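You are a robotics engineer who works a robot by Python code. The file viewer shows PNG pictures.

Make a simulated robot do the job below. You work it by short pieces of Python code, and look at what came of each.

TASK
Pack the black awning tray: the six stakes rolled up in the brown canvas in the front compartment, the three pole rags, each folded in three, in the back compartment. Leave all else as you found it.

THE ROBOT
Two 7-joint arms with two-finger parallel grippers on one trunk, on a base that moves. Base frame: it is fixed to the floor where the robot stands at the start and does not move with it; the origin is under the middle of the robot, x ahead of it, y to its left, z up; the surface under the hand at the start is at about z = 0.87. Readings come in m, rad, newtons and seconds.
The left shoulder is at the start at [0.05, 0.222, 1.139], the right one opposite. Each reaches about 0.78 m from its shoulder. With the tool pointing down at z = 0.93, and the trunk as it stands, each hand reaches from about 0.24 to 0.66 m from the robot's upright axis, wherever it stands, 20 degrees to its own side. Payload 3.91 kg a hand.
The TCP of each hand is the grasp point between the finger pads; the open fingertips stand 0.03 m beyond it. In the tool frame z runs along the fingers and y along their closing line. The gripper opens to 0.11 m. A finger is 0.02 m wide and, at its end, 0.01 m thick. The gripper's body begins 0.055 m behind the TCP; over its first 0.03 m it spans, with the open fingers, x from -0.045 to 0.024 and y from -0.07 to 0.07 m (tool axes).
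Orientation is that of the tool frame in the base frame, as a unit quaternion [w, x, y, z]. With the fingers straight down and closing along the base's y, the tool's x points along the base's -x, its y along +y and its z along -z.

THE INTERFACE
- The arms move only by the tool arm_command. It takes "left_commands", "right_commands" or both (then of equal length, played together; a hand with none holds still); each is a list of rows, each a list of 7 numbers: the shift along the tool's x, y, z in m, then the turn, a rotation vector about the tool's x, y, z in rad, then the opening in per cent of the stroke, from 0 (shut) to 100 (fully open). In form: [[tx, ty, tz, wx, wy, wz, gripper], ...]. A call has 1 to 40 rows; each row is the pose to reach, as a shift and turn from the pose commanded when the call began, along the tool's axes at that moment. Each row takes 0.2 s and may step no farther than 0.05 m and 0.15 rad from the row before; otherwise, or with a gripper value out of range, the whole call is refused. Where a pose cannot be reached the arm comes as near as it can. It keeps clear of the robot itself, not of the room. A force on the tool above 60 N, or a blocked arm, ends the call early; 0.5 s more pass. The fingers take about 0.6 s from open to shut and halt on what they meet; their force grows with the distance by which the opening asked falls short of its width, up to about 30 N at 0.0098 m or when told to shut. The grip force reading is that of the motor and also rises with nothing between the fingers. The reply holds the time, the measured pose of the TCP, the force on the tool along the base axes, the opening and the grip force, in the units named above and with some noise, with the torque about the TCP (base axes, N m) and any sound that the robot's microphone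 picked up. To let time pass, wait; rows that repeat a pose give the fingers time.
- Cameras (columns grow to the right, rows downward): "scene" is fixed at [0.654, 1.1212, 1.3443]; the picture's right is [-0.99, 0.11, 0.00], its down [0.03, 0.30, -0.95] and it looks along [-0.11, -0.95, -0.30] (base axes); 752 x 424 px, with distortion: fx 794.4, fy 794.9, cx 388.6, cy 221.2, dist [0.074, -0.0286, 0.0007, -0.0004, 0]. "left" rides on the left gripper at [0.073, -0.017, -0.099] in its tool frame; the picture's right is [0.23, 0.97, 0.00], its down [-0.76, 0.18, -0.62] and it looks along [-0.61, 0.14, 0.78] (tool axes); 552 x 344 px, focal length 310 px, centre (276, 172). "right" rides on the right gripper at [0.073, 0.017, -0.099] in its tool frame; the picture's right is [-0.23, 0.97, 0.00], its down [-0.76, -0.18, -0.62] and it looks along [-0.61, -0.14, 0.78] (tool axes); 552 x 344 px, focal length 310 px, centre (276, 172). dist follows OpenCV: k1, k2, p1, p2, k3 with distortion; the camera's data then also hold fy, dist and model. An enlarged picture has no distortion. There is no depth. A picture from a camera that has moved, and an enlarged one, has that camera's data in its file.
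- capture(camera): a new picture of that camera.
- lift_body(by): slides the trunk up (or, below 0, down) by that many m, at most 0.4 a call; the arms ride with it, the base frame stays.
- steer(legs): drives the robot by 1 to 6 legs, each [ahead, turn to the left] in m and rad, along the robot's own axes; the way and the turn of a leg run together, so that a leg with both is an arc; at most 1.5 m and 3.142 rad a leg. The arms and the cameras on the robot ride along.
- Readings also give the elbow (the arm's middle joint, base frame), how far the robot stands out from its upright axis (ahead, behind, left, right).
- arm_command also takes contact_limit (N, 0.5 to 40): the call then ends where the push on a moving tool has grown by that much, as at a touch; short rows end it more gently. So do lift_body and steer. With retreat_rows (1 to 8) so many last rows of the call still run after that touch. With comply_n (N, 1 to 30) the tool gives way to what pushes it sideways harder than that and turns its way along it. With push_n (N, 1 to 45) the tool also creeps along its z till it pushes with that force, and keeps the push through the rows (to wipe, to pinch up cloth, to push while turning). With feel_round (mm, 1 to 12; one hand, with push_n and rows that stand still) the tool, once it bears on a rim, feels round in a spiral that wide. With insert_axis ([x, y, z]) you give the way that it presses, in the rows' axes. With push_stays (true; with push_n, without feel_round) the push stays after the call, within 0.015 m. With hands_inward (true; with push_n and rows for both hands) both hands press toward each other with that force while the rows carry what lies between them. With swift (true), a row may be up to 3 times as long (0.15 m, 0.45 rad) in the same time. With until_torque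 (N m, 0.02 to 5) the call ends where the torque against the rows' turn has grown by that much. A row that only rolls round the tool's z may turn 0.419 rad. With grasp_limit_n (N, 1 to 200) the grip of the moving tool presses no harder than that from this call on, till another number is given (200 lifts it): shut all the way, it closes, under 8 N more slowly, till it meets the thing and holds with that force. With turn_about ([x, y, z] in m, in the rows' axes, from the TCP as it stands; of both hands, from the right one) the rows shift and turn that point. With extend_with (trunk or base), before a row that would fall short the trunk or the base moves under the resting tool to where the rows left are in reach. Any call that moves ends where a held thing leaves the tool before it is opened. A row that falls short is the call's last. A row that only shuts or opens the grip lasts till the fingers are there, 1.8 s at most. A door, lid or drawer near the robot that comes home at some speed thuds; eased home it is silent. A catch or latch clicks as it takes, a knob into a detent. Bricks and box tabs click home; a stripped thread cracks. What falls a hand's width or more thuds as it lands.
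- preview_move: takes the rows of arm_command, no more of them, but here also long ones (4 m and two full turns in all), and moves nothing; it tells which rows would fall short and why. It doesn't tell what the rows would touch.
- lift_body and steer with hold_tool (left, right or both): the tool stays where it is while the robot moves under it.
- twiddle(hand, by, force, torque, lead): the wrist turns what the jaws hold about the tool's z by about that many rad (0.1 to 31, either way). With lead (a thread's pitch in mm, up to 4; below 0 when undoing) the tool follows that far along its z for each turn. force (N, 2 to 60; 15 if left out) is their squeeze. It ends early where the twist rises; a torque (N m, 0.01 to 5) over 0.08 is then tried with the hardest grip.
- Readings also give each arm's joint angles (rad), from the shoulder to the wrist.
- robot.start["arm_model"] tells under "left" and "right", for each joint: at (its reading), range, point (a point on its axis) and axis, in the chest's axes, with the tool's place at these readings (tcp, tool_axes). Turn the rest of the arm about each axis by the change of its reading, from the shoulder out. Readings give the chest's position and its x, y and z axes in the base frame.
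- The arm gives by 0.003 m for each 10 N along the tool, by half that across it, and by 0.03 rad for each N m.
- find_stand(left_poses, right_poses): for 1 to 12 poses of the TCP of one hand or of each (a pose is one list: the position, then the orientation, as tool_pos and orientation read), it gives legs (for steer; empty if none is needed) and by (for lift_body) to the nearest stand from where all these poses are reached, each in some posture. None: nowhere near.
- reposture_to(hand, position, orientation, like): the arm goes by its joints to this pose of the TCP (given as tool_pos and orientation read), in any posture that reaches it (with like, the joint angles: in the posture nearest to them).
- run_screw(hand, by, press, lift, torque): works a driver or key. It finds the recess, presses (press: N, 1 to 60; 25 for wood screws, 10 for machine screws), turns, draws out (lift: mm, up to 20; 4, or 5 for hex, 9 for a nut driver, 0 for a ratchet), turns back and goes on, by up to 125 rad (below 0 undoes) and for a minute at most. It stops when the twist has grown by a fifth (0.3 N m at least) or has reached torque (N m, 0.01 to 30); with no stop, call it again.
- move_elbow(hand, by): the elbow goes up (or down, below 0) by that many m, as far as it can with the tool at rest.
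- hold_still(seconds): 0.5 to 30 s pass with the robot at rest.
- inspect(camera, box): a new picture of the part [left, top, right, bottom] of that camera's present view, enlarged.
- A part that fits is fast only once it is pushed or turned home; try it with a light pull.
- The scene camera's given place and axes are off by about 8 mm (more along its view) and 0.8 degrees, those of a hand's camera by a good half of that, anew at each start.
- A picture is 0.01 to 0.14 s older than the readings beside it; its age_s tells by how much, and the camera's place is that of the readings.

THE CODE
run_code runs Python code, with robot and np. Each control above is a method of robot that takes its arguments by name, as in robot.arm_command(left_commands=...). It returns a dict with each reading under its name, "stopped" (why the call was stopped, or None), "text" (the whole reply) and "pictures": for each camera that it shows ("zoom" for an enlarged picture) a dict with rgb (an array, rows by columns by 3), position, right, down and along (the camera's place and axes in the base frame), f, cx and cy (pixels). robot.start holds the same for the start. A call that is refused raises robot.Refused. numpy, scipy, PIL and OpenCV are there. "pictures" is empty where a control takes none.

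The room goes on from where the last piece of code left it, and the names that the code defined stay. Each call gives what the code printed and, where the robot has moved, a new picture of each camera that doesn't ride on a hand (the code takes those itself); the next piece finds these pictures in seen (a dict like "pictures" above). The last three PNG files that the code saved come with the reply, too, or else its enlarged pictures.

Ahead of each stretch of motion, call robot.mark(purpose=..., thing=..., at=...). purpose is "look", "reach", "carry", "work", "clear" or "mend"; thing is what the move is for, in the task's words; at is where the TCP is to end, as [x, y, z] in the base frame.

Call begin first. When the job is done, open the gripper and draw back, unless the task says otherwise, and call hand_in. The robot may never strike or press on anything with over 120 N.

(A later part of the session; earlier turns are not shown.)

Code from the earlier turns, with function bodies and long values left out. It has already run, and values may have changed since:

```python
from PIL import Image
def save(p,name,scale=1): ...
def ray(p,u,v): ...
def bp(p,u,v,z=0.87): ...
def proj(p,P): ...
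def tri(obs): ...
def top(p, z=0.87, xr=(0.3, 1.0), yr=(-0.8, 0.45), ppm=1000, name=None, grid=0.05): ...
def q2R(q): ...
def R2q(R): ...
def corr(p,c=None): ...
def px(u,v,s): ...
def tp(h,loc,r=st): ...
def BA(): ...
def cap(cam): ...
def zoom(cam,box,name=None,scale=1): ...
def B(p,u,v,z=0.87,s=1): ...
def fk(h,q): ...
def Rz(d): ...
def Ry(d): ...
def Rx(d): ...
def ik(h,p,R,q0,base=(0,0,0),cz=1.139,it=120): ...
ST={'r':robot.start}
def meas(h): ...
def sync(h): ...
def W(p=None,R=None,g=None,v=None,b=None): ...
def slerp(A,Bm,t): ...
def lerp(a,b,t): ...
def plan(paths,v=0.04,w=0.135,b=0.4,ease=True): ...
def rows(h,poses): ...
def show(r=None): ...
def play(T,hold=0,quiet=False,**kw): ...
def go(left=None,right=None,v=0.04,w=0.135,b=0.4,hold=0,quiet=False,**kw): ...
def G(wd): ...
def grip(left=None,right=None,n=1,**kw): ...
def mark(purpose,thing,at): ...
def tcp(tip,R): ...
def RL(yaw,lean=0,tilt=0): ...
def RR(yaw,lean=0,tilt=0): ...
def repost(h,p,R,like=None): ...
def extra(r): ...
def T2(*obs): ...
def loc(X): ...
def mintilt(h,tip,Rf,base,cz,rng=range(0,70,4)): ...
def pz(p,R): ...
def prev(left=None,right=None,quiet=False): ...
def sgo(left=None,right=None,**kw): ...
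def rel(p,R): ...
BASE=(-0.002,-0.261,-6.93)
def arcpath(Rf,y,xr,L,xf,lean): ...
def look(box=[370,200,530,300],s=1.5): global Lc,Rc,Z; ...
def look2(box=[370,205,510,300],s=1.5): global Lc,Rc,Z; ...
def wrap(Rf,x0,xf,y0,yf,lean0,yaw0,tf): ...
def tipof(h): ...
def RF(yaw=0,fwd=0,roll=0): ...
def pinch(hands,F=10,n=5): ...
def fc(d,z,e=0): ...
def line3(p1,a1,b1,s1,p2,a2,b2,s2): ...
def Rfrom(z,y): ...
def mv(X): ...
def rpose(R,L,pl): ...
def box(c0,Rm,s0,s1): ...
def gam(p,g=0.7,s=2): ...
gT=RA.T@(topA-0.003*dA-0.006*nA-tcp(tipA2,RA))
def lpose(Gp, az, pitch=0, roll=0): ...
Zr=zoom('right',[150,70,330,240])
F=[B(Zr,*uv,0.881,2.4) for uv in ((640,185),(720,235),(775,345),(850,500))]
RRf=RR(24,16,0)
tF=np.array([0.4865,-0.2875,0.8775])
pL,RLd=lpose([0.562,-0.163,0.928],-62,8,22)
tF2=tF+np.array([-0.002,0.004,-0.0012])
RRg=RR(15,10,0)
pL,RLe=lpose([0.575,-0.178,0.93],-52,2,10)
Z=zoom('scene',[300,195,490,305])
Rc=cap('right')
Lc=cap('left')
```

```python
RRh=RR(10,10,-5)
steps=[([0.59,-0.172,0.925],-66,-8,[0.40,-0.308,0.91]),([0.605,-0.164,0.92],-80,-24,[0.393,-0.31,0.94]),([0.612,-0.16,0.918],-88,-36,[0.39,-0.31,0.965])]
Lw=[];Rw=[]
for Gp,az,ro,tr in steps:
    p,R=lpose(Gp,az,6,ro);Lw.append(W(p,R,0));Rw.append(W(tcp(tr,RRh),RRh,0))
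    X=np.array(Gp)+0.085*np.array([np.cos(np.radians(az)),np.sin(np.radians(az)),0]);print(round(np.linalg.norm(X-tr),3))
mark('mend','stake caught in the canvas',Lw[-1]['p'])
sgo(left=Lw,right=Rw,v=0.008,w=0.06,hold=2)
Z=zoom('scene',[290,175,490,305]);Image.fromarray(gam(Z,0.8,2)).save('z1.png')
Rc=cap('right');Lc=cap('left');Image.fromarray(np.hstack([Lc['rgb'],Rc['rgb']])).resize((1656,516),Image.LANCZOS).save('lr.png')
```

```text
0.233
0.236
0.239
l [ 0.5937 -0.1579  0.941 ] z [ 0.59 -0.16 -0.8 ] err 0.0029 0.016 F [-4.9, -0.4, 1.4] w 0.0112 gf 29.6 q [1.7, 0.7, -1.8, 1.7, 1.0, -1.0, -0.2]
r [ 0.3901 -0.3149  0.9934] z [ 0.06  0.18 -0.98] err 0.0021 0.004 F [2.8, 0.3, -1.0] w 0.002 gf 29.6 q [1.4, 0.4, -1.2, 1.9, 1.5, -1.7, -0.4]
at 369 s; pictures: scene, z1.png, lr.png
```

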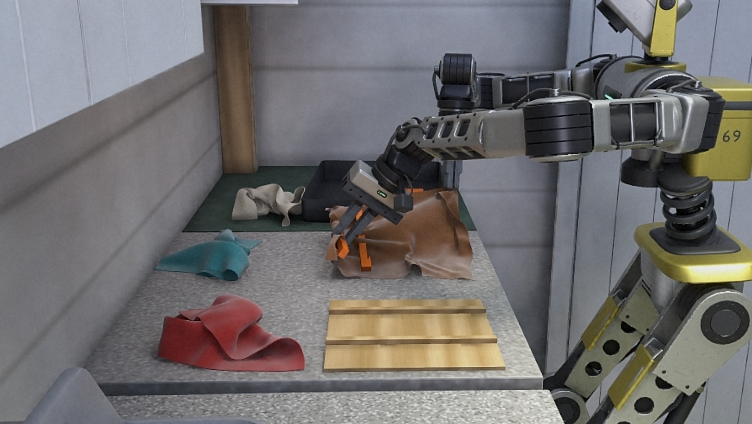

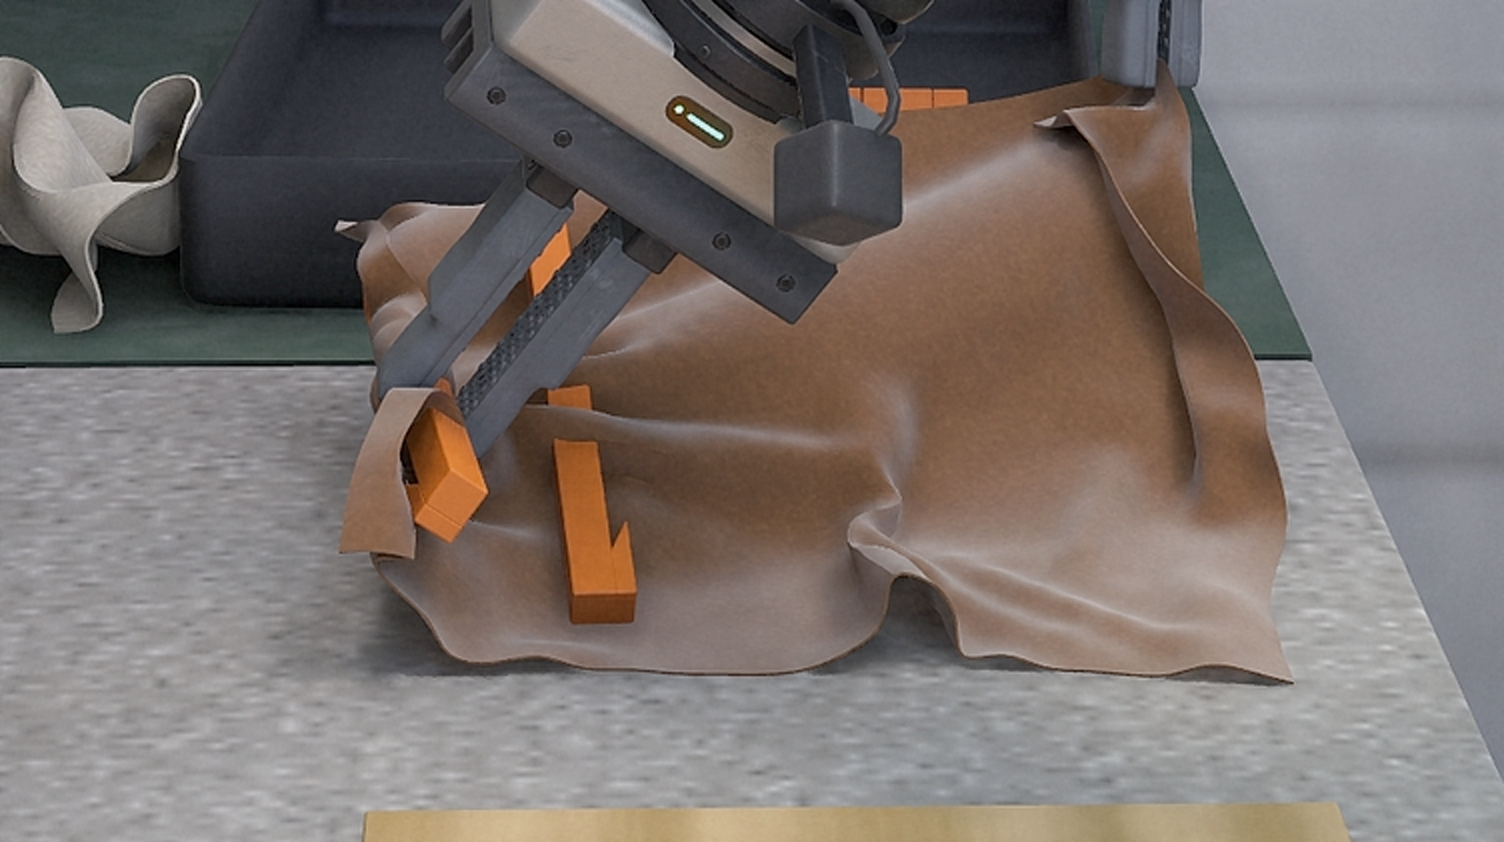

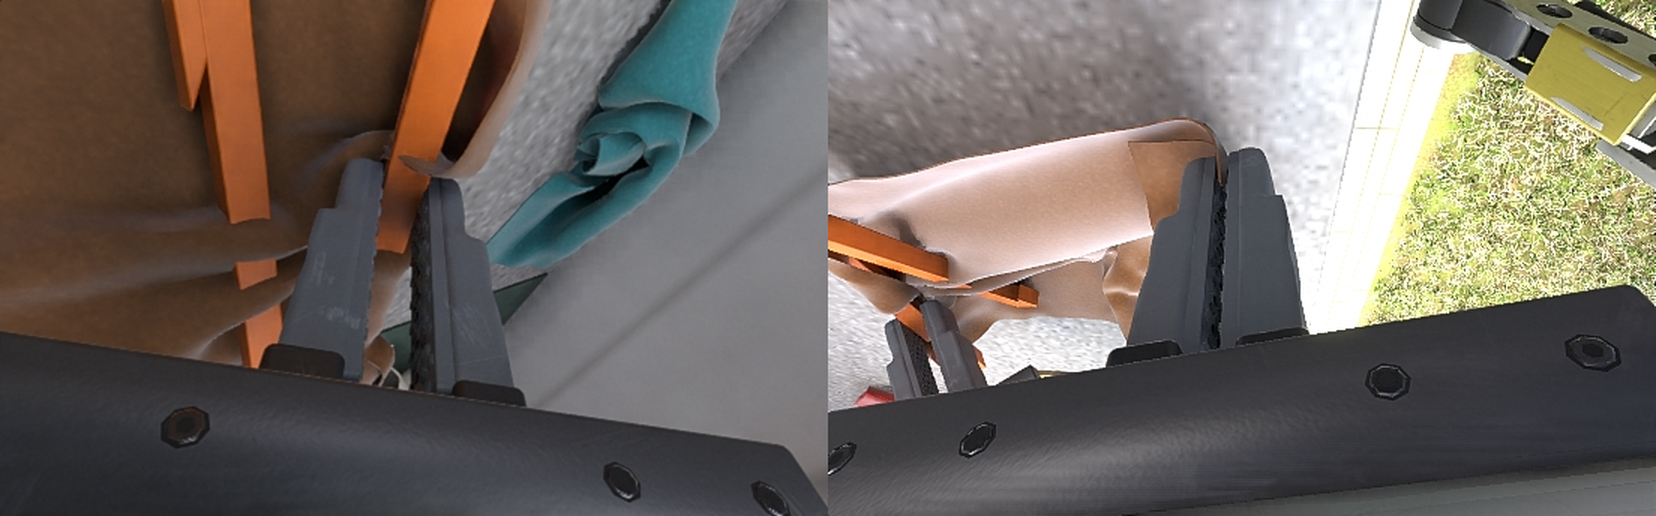

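```python
Rz_=zoom('right',[0,125,150,260]);Image.fromarray(gam(Rz_,0.8,2.6)).save('r.png')
Z=zoom('scene',[318,198,388,268]);Image.fromarray(gam(Z,0.7,2)).save('z1.png')
Lz=zoom('left',[130,80,330,280]);Image.fromarray(gam(Lz,0.6,2.4)).save('l.png')
print(ST['r']['left_moment'])
```

```text
[-0.35, 0.35, -0.25]
at 377 s; pictures: r.png, z1.png, l.png
```

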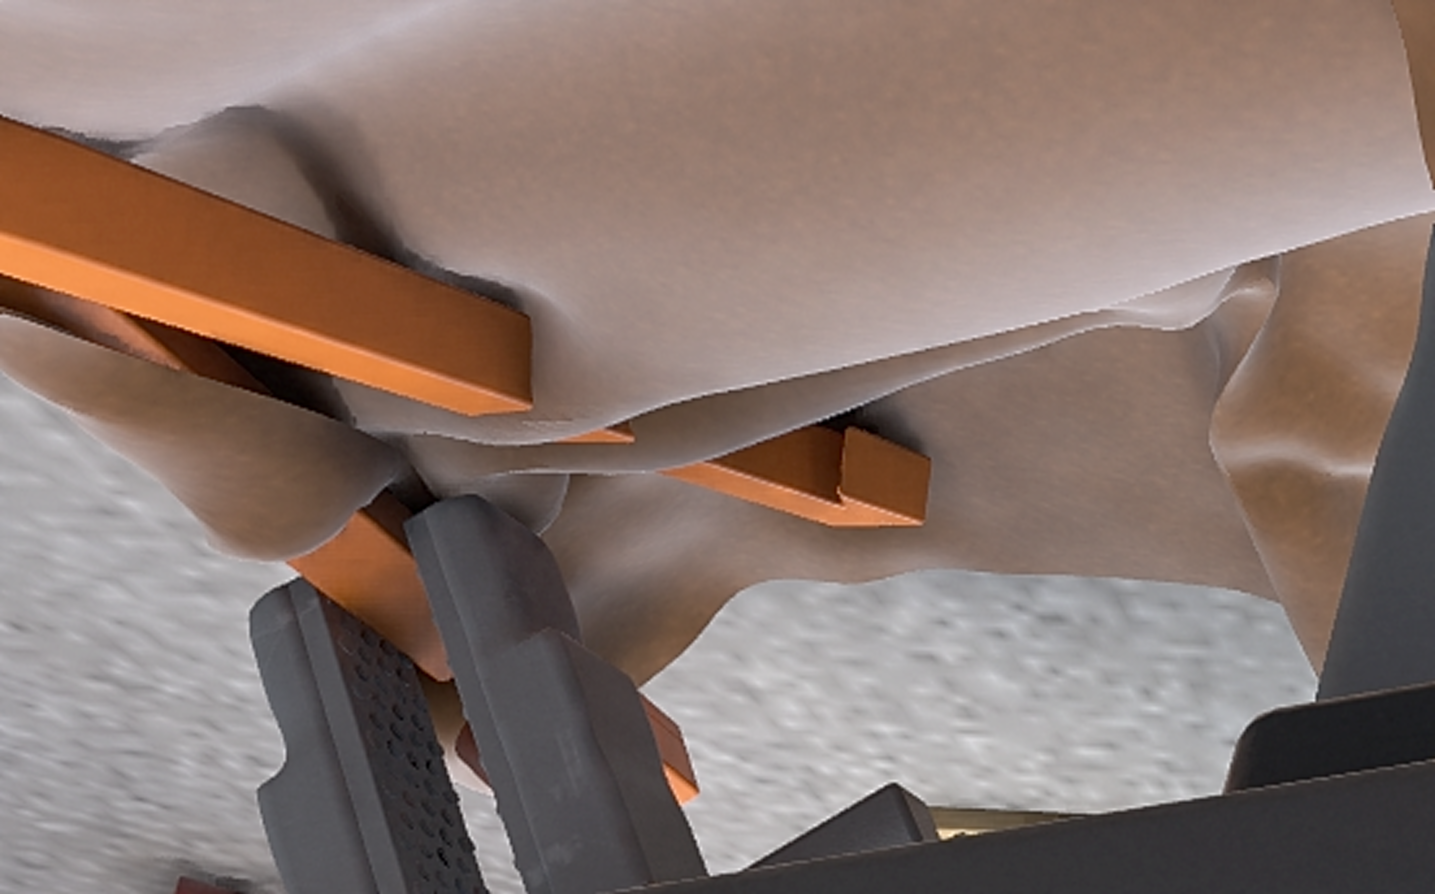

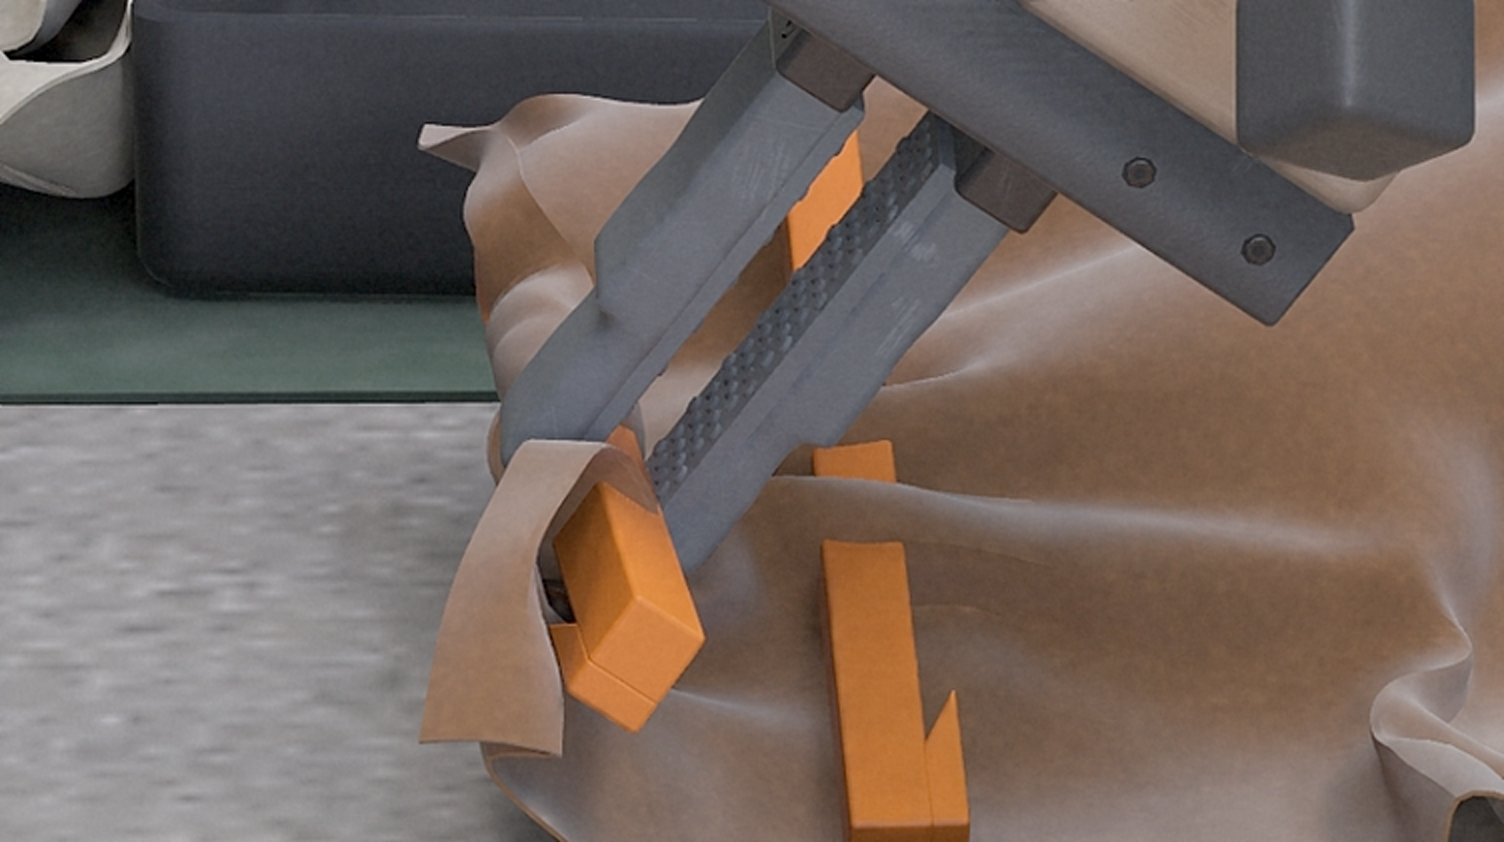

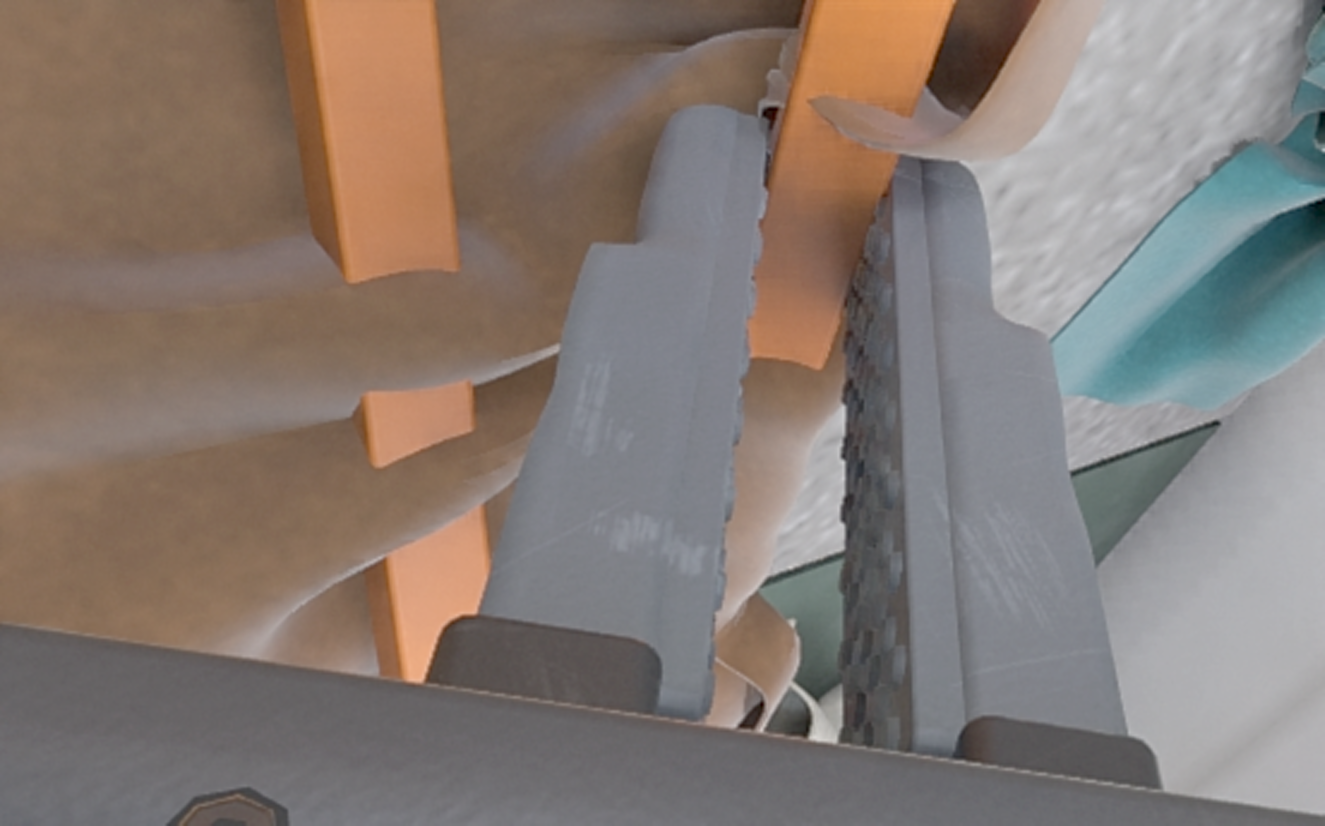

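```python
H=T2((Z,705,637,2),(Rz_,697,795,2.6));print(H)
pm,Rm=meas('left');h=Rm.T@(H[0]-pm);print(np.round(h,4), np.degrees(np.arctan2(h[2]-(gT[2]-0.006),h[0])))
def lp2(Gp,az,lean,roll): 
    R=Rz(az+90)@Rx(-lean)@Ry(roll)@RL(0,0,0);return np.array(Gp)-R@gT,R
ql=ST['r']['left_joint angles'];qr=ST['r']['right_joint angles']
for Gp,az,lean,ro in (([0.56,-0.15,0.94],-135,15,0),([0.59,-0.11,0.95],-135,15,-8),([0.62,-0.07,0.95],-135,12,-15),([0.58,-0.05,0.95],-125,18,-5),([0.60,-0.01,0.95],-125,18,-10)):
    p,R=lp2(Gp,az,lean,ro);q,e,el=ik('left',p,R,ql,BASE,1.137);print(Gp,np.round(R[:,2],2),round(e,4),np.round(q,1))
for t in ([0.36,-0.32,0.885],[0.31,-0.33,0.89],[0.29,-0.36,0.89]):
    R=RR(20,10,0);q,e,el=ik('right',tcp(t,R),R,qr,BASE,1.137);print(t,round(e,4),np.round(q,1),np.round(el,2))
```

```text
(array([ 0.5963, -0.0937,  0.9176]), array([0.0002, 0.0002]))
[ 0.0673 -0.0063  0.0101] -9.8454172677279
[0.56, -0.15, 0.94] [-0.18 -0.18 -0.97] 0.0001 [ 1.7  0.5 -1.7  1.   2.  -1.6 -1.7]
[0.59, -0.11, 0.95] [-0.08 -0.28 -0.96] 0.0 [ 1.7  0.6 -1.7  1.   2.  -1.5 -1.8]
[0.62, -0.07, 0.95] [ 0.04 -0.33 -0.94] 0.0002 [ 1.7  0.7 -1.7  1.   2.  -1.4 -2. ]
[0.58, -0.05, 0.95] [-0.11 -0.3  -0.95] 0.0002 [ 1.7  0.7 -1.7  1.   2.  -1.5 -1.8]
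[0.6, -0.01, 0.95] [-0.03 -0.35 -0.94] 0.0002 [ 1.7  0.8 -1.7  0.9  2.  -1.5 -1.9]
[0.36, -0.32, 0.885] 0.0 [ 1.3  0.4 -1.3  1.9  1.4 -1.6 -0.6] [ 0.27 -0.62  1.05]
[0.31, -0.33, 0.89] 0.0 [ 1.2  0.5 -1.3  2.1  1.4 -1.6 -0.5] [ 0.26 -0.64  1.05]
[0.29, -0.36, 0.89] 0.0001 [ 1.2  0.6 -1.3  2.2  1.4 -1.6 -0.5] [ 0.24 -0.67  1.05]
at 377 s; pictures: none, as the robot has not moved
```

```python
RRi=RR(20,10,0)
steps=[([0.597,-0.15,0.935],-115,14,-16,[0.375,-0.312,0.912]),([0.575,-0.135,0.945],-145,17,-4,[0.36,-0.315,0.886])]
Lw=[];Rw=[]
for k,(Gp,az,le,ro,tr) in enumerate(steps):
    p,R=lp2(Gp,az,le,ro);Lw.append(W(p,R,0));Rr=slerp(RRh,RRi,(k+1)/2);Rw.append(W(tcp(tr,Rr),Rr,0))
mark('mend','stake caught in the canvas',Lw[-1]['p'])
sgo(left=Lw,right=Rw,v=0.01,w=0.08,hold=2)
Z=zoom('scene',[310,185,510,305]);Image.fromarray(gam(Z,0.8,2)).save('z1.png')
Rc=cap('right');Lc=cap('left');Image.fromarray(np.hstack([Lc['rgb'],Rc['rgb']])).resize((1656,516),Image.LANCZOS).save('lr.png')
```

```text
l [ 0.5794 -0.1289  0.9708] z [-0.2  -0.23 -0.95] err 0.0014 0.004 F [-2.1, -3.0, -1.7] w 0.0112 gf 29.6 q [1.6, 0.5, -1.7, 0.9, 2.0, -1.6, -2.0]
r [ 0.362  -0.3197  0.914 ] z [-0.06  0.17 -0.98] err 0.0016 0.003 F [-0.3, 1.4, 2.7] w 0.002 gf 29.7 q [1.3, 0.4, -1.3, 1.9, 1.4, -1.6, -0.6]
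at 385 s; pictures: scene, z1.png, lr.png
```

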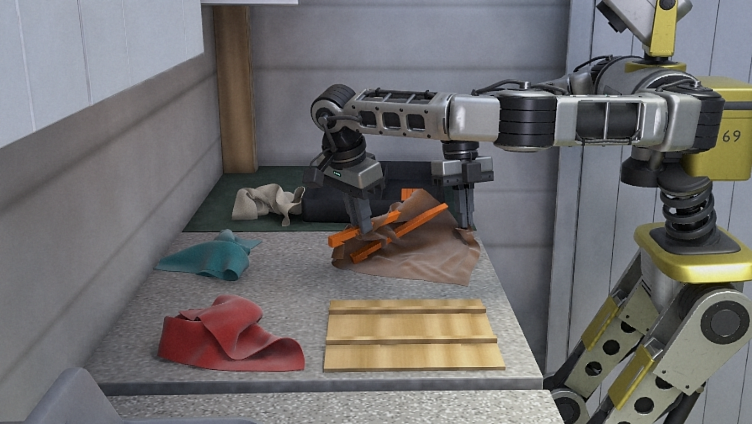

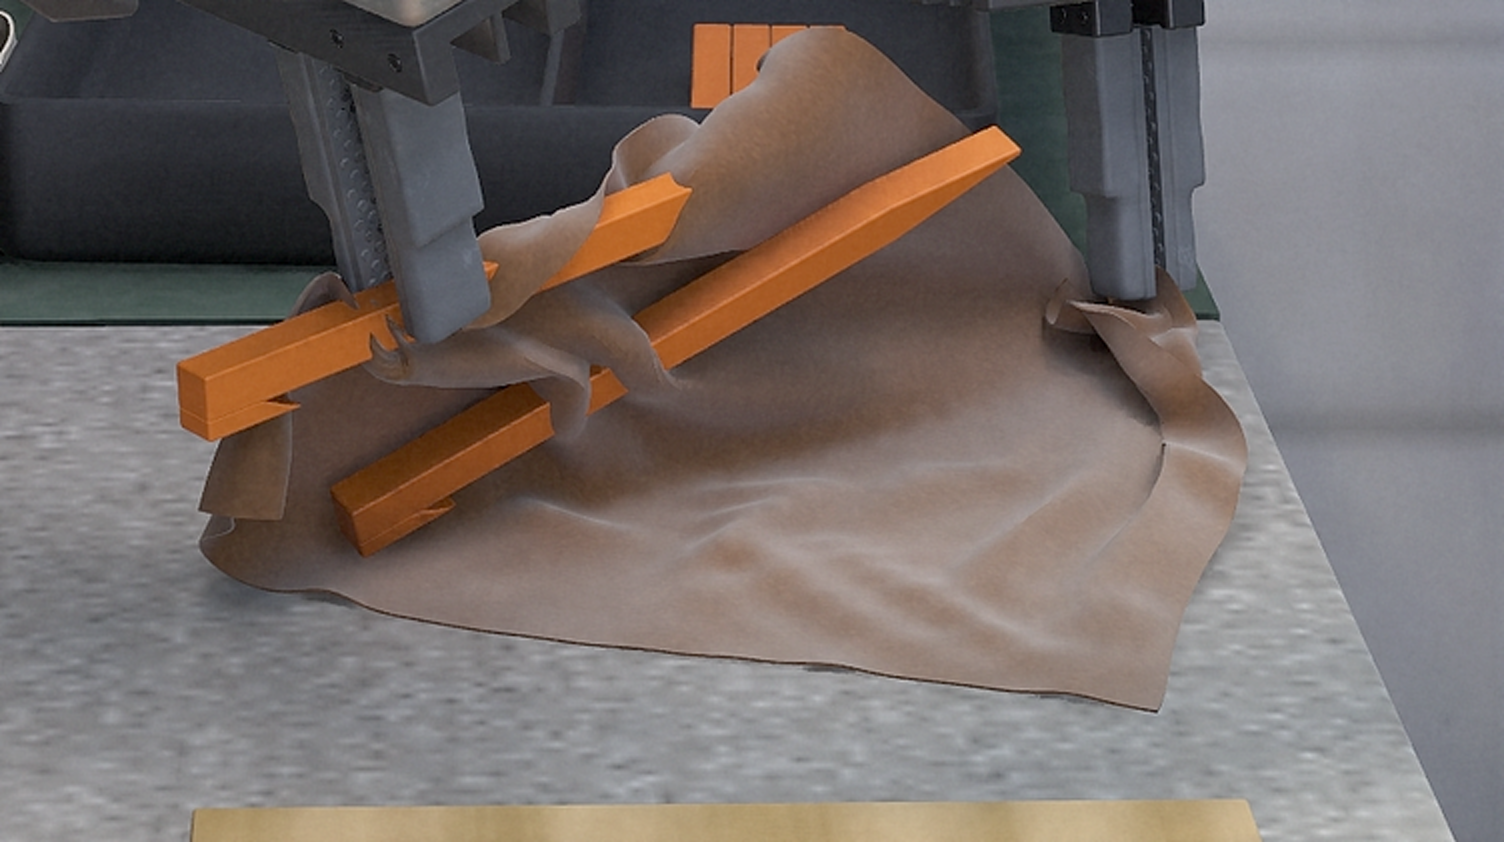

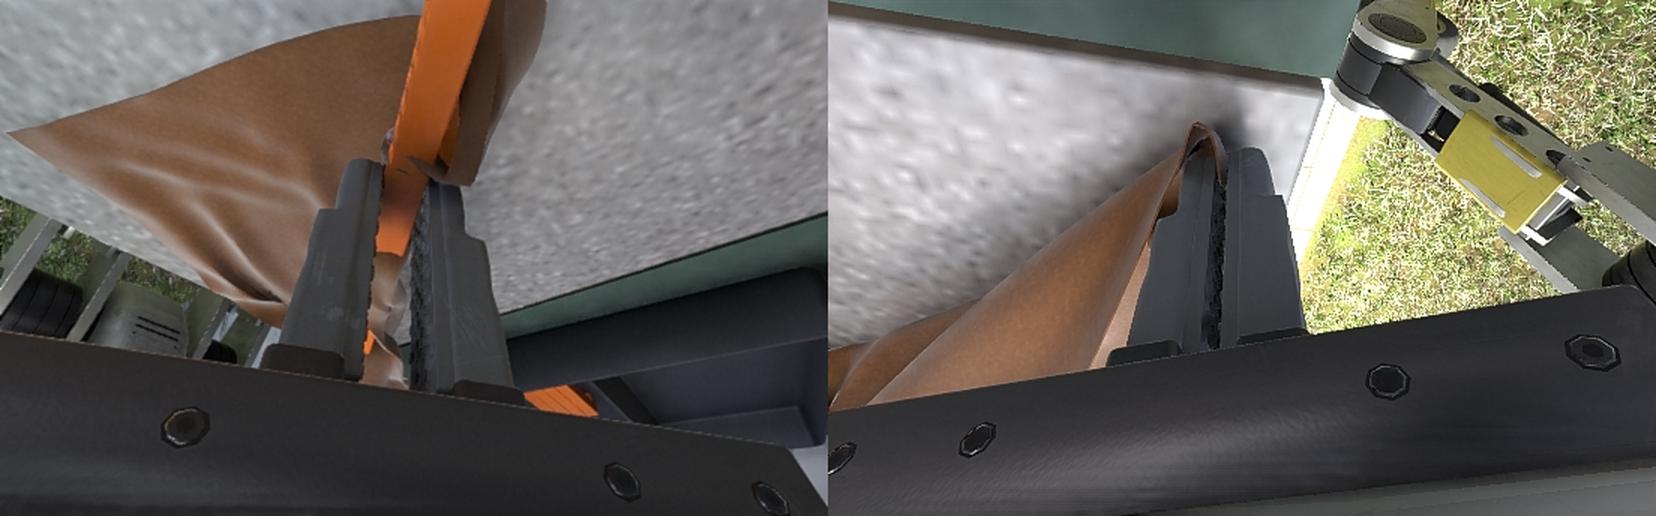

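```python
p,R=lp2([0.583,-0.127,0.948],-145,17,-4)
mark('mend','stake caught in the canvas',p)
sgo(left=[W(p,R,0)],right=[W(tcp([0.342,-0.328,0.886],RRi),RRi,0)],v=0.004,hold=2,contact_limit=12)
Z=zoom('scene',[310,185,510,305]);Image.fromarray(gam(Z,0.8,2)).save('z1.png')
Z2=zoom('scene',[325,190,435,270]);Image.fromarray(gam(Z2,0.8,2)).save('z2.png')
```

```text
l [ 0.5866 -0.1234  0.9733] z [-0.2  -0.23 -0.95] err 0.0036 0.005 F [-10.3, -6.0, -2.1] w 0.0112 gf 29.6 q [1.6, 0.5, -1.7, 0.8, 2.0, -1.6, -2.0]
r [ 0.3456 -0.3306  0.9166] z [-0.05  0.17 -0.98] err 0.0031 0.012 F [6.8, 6.5, 2.8] w 0.0022 gf 29.7 q [1.2, 0.5, -1.3, 2.0, 1.4, -1.6, -0.6]
at 391 s; pictures: scene, z1.png, z2.png
```

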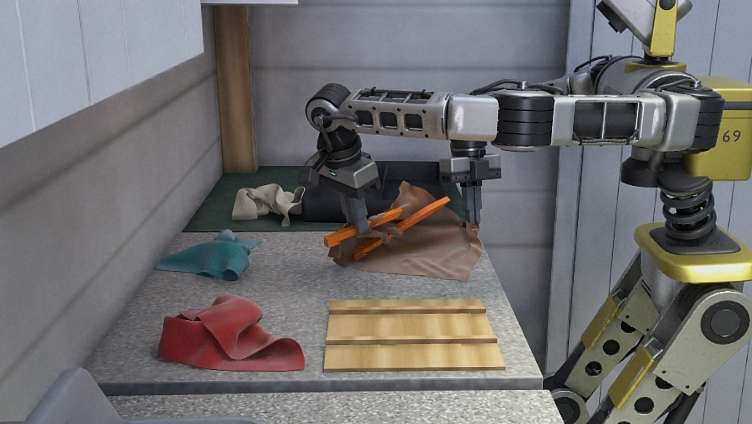

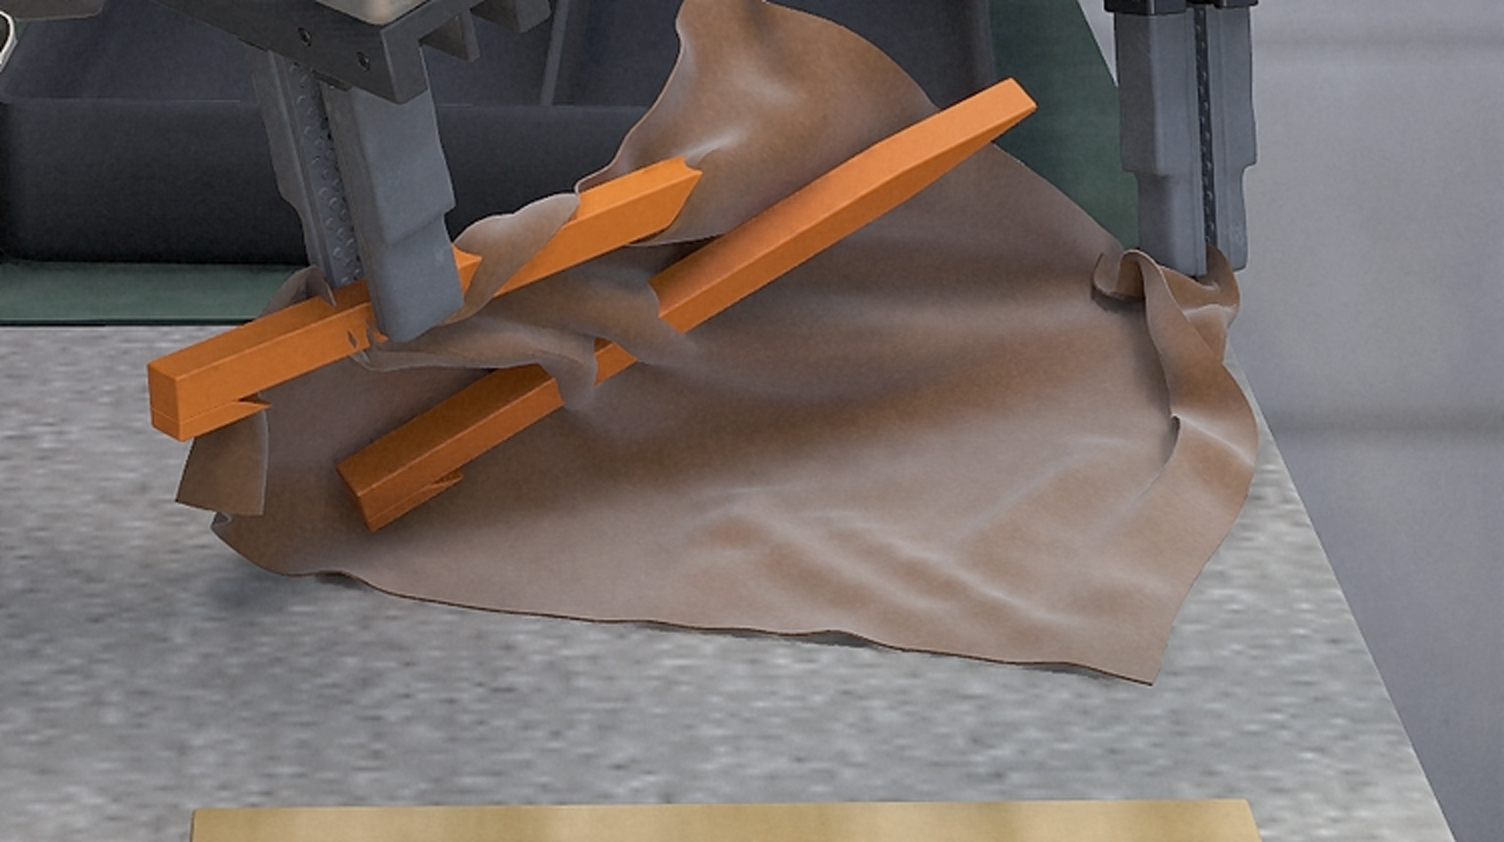

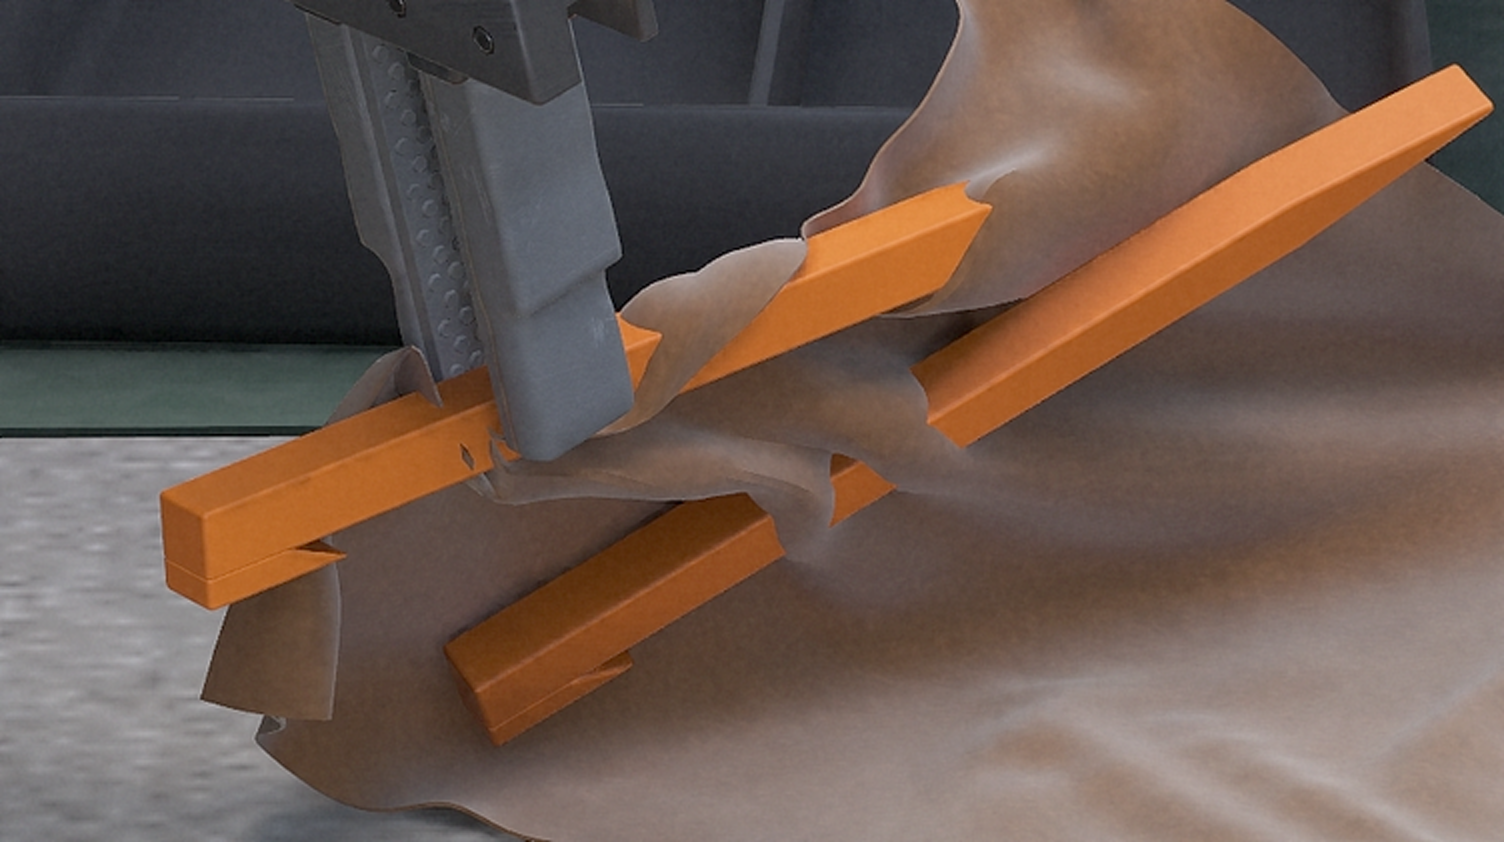

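```python
pm,Rm=meas('left');c=corr(Z2)
def onplane(p,uv,s,P0,n):
    c=corr(p);d=ray(c,*px(*uv,s));return c['position']+d*((P0-c['position'])@n)/(d@n)
e1=[Rm.T@(onplane(Z2,uv,2,pm-0.006*Rm[:,1],Rm[:,1])-pm) for uv in ((207,517),(990,207),(210,608),(530,460))];print(np.round(e1,4))
piv=np.degrees(np.arctan2(e1[0][2]-e1[1][2],e1[0][0]-e1[1][0]));print(piv)
```

```text
[[ 0.0631 -0.006   0.0137]
 [-0.0949 -0.006   0.0436]
 [ 0.0666 -0.006   0.0285]
 [ 0.0037 -0.006   0.0371]]
-10.720716940693313
at 391 s; pictures: none, as the robot has not moved
```

```python
RRj=RR(15,10,0)
pa,Ra_=lp2([0.578,-0.15,0.925],-130,13,-2);pb,Rb_=lp2([0.578,-0.165,0.888],-122,10.7,0)
mark('mend','stake caught in the canvas',pb)
sgo(left=[W(pa,Ra_,0),W(pb,Rb_,0,v=0.01)],right=[W(tcp([0.375,-0.32,0.886],RRj),RRj,0),W(tcp([0.38,-0.32,0.884],RRj),RRj,0)],v=0.015,w=0.08,hold=1)
Z=zoom('scene',[310,205,490,305]);Image.fromarray(gam(Z,0.8,2)).save('z1.png')
Rc=cap('right');Lc=cap('left');Image.fromarray(np.hstack([Lc['rgb'],Rc['rgb']])).resize((1656,516),Image.LANCZOS).save('lr.png')
```

```text
l [ 0.5805 -0.1603  0.9177] z [-0.1  -0.17 -0.98] err 0.0024 0.013 F [-1.2, 2.1, 6.3] w 0.0112 gf 30.0 q [1.6, 0.5, -1.8, 1.0, 1.9, -1.4, -1.5]
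r [ 0.3815 -0.3251  0.9124] z [-0.05  0.16 -0.99] err 0.0012 0.004 F [-1.2, -0.9, 0.8] w 0.002 gf 29.9 q [1.3, 0.4, -1.3, 1.8, 1.4, -1.6, -0.6]
at 397 s; pictures: scene, z1.png, lr.png
```

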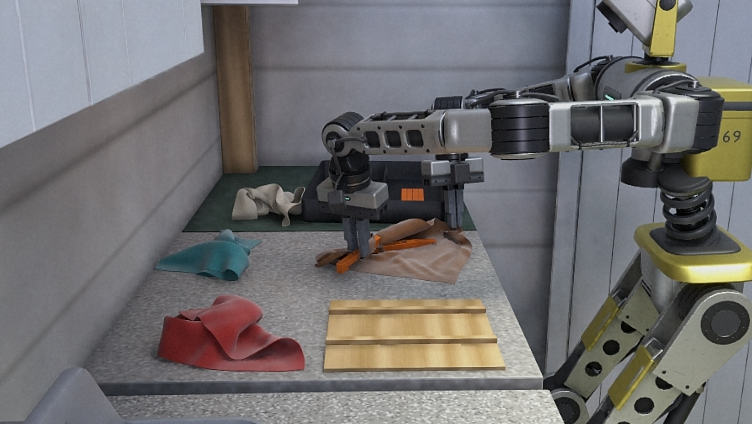

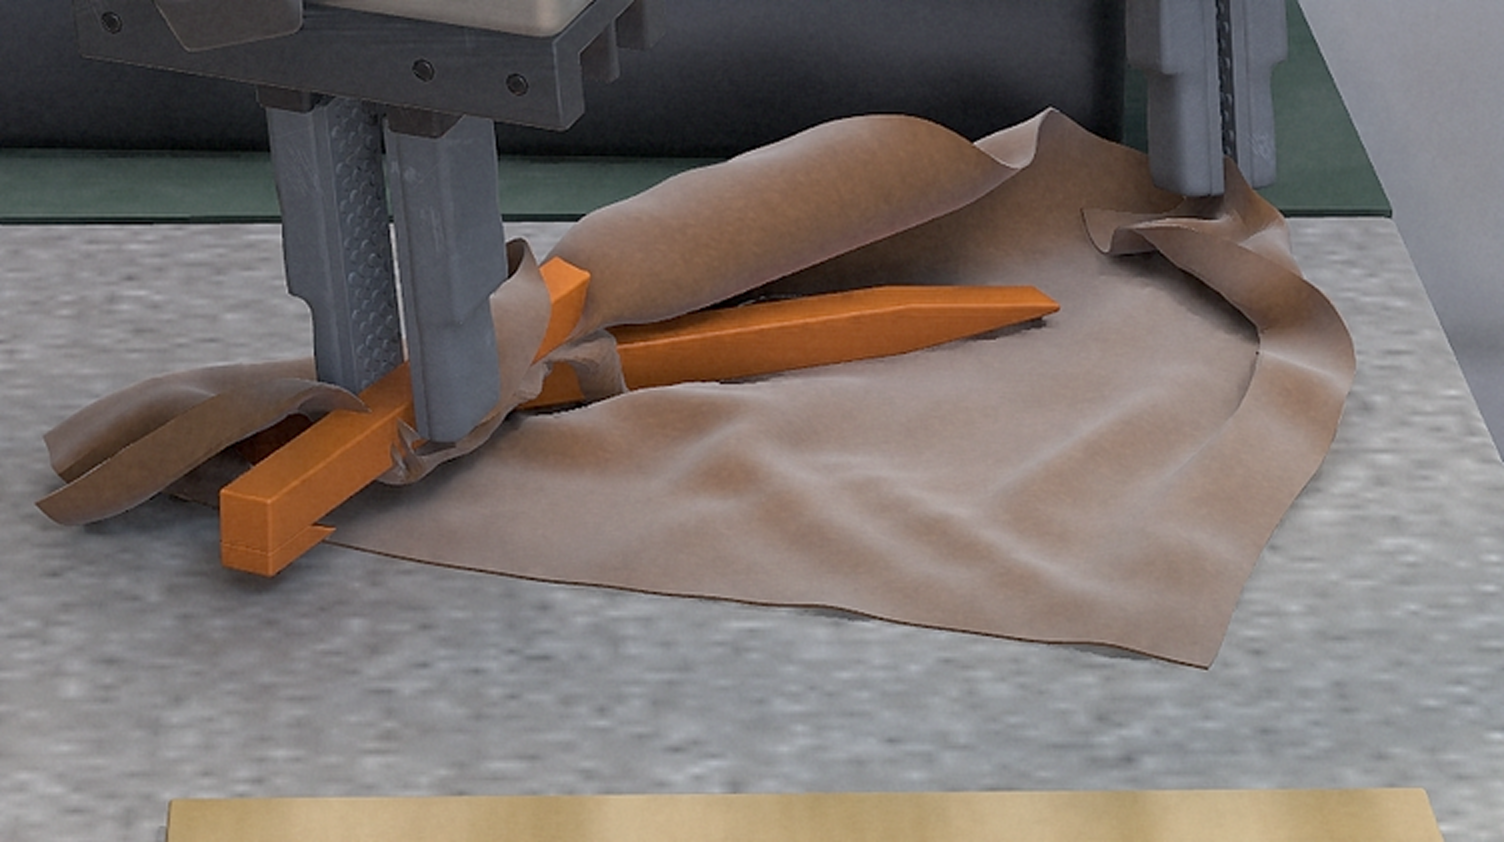

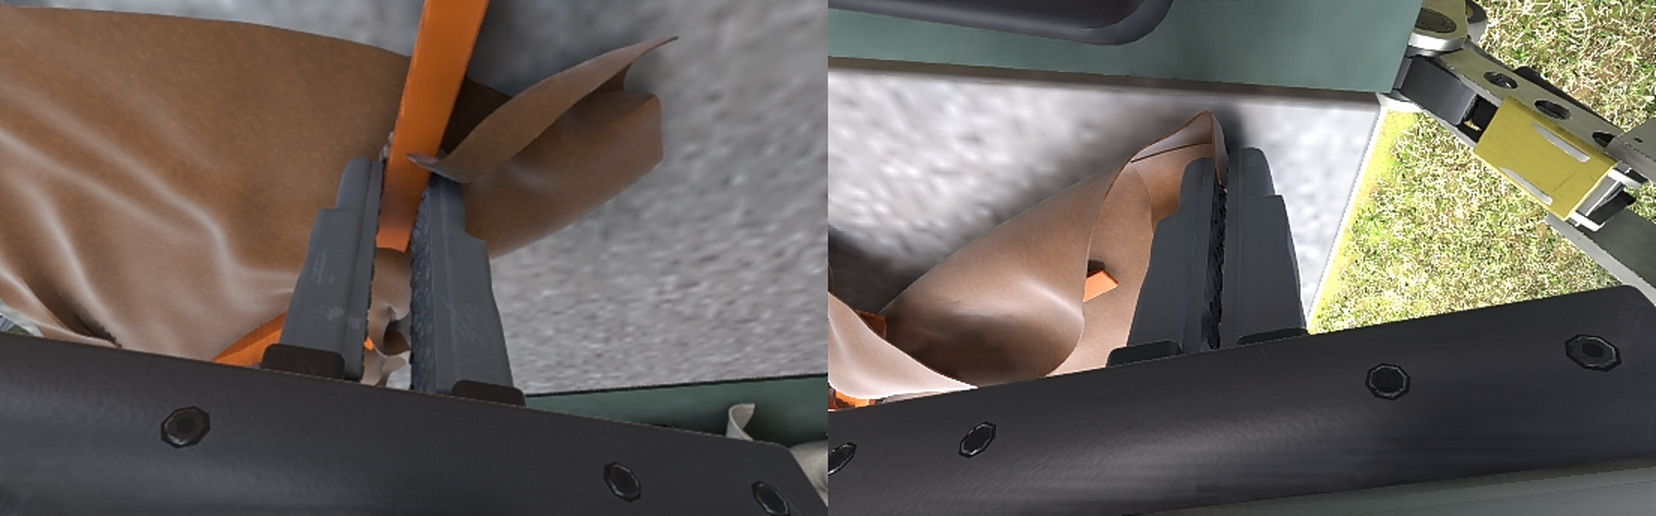

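```python
dH=Rz(-122+180)@np.array([1,0,0])
pc,Rc_=lp2(np.array([0.578,-0.165,0.915])+0.048*dH,-122,4,-6)
mark('mend','stake caught in the canvas',pc)
go(left=[W(pb+[0,0,0.002],Rb_,G(0.022))],hold=1,quiet=True)
sgo(left=[W(pb+[0,0,0.028],Rb_,G(0.022)),W(pc,Rc_,G(0.028))],v=0.02)
Z=zoom('scene',[310,205,490,305]);Image.fromarray(gam(Z,0.8,2)).save('z1.png')
Lc=cap('left');Image.fromarray(gam(Lc,0.9,2)).save('l.png')
```

```text
l [ 0.6022 -0.1206  0.9424] z [ 0.05 -0.11 -0.99] err 0.0005 0.004 F [-1.0, -0.8, 1.5] w 0.0283 gf 0.1 q [1.7, 0.5, -1.8, 1.1, 1.8, -1.3, -1.5]
r [ 0.3817 -0.3251  0.9121] z [-0.05  0.16 -0.99] err 0.0015 0.004 F [-1.5, -1.0, 1.3] w 0.002 gf 30.2 q [1.3, 0.4, -1.3, 1.8, 1.4, -1.6, -0.6]
at 400 s; pictures: scene, z1.png, l.png
```

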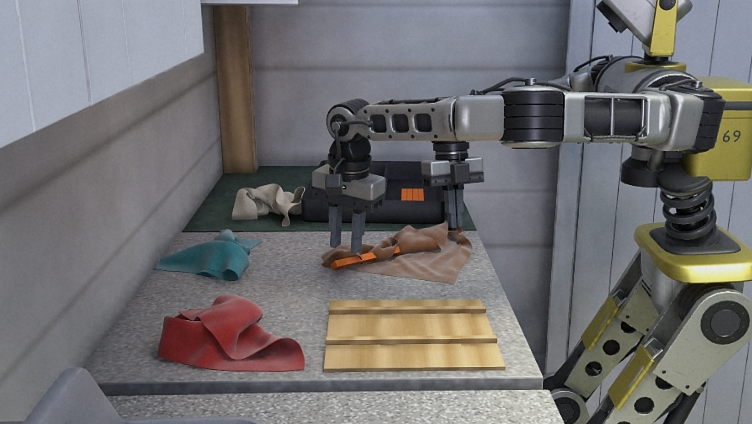

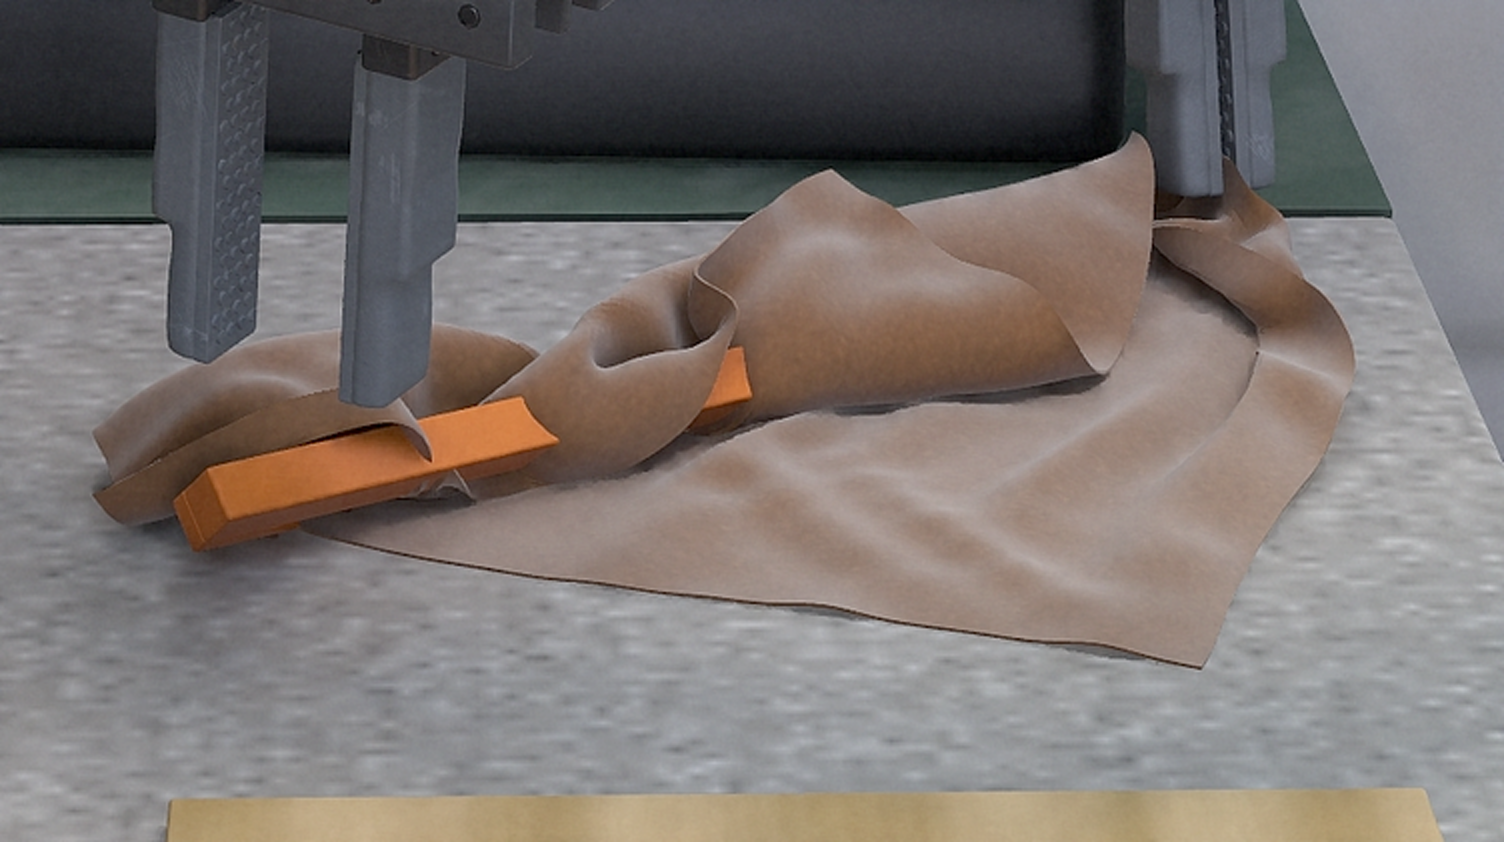

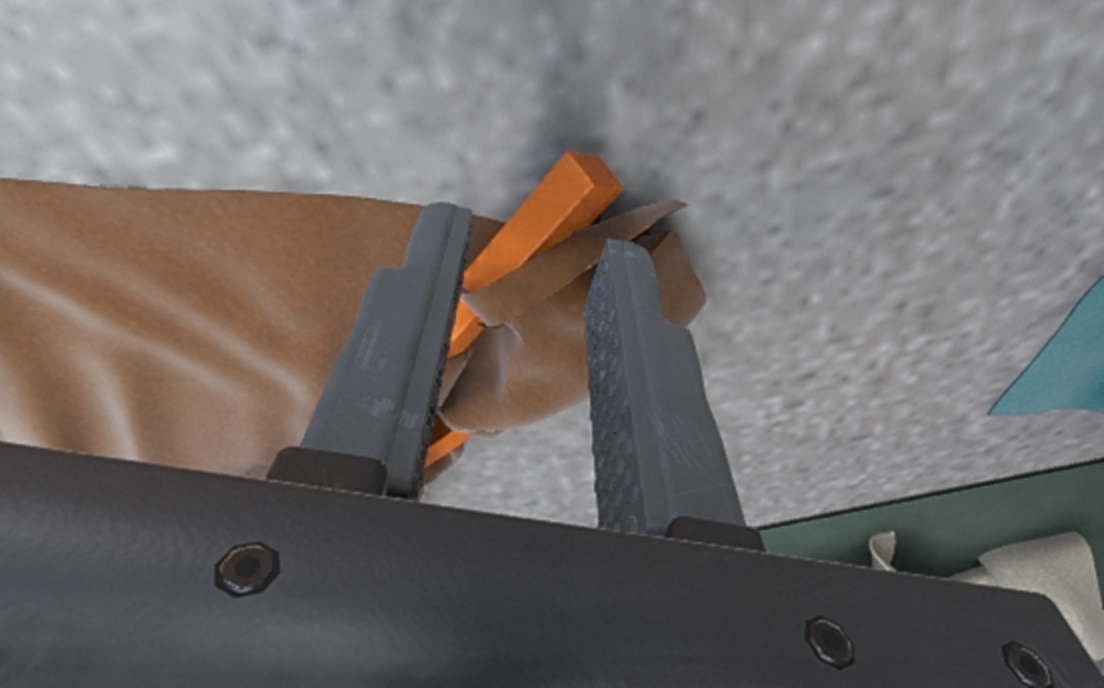

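```python
Lz=zoom('left',[220,60,370,180]);Image.fromarray(gam(Lz,0.9,2.6)).save('l.png')
Z2=zoom('scene',[315,240,385,280]);Image.fromarray(gam(Z2,0.8,2)).save('z1.png')
```

```text
at 400 s; pictures: l.png, z1.png
```

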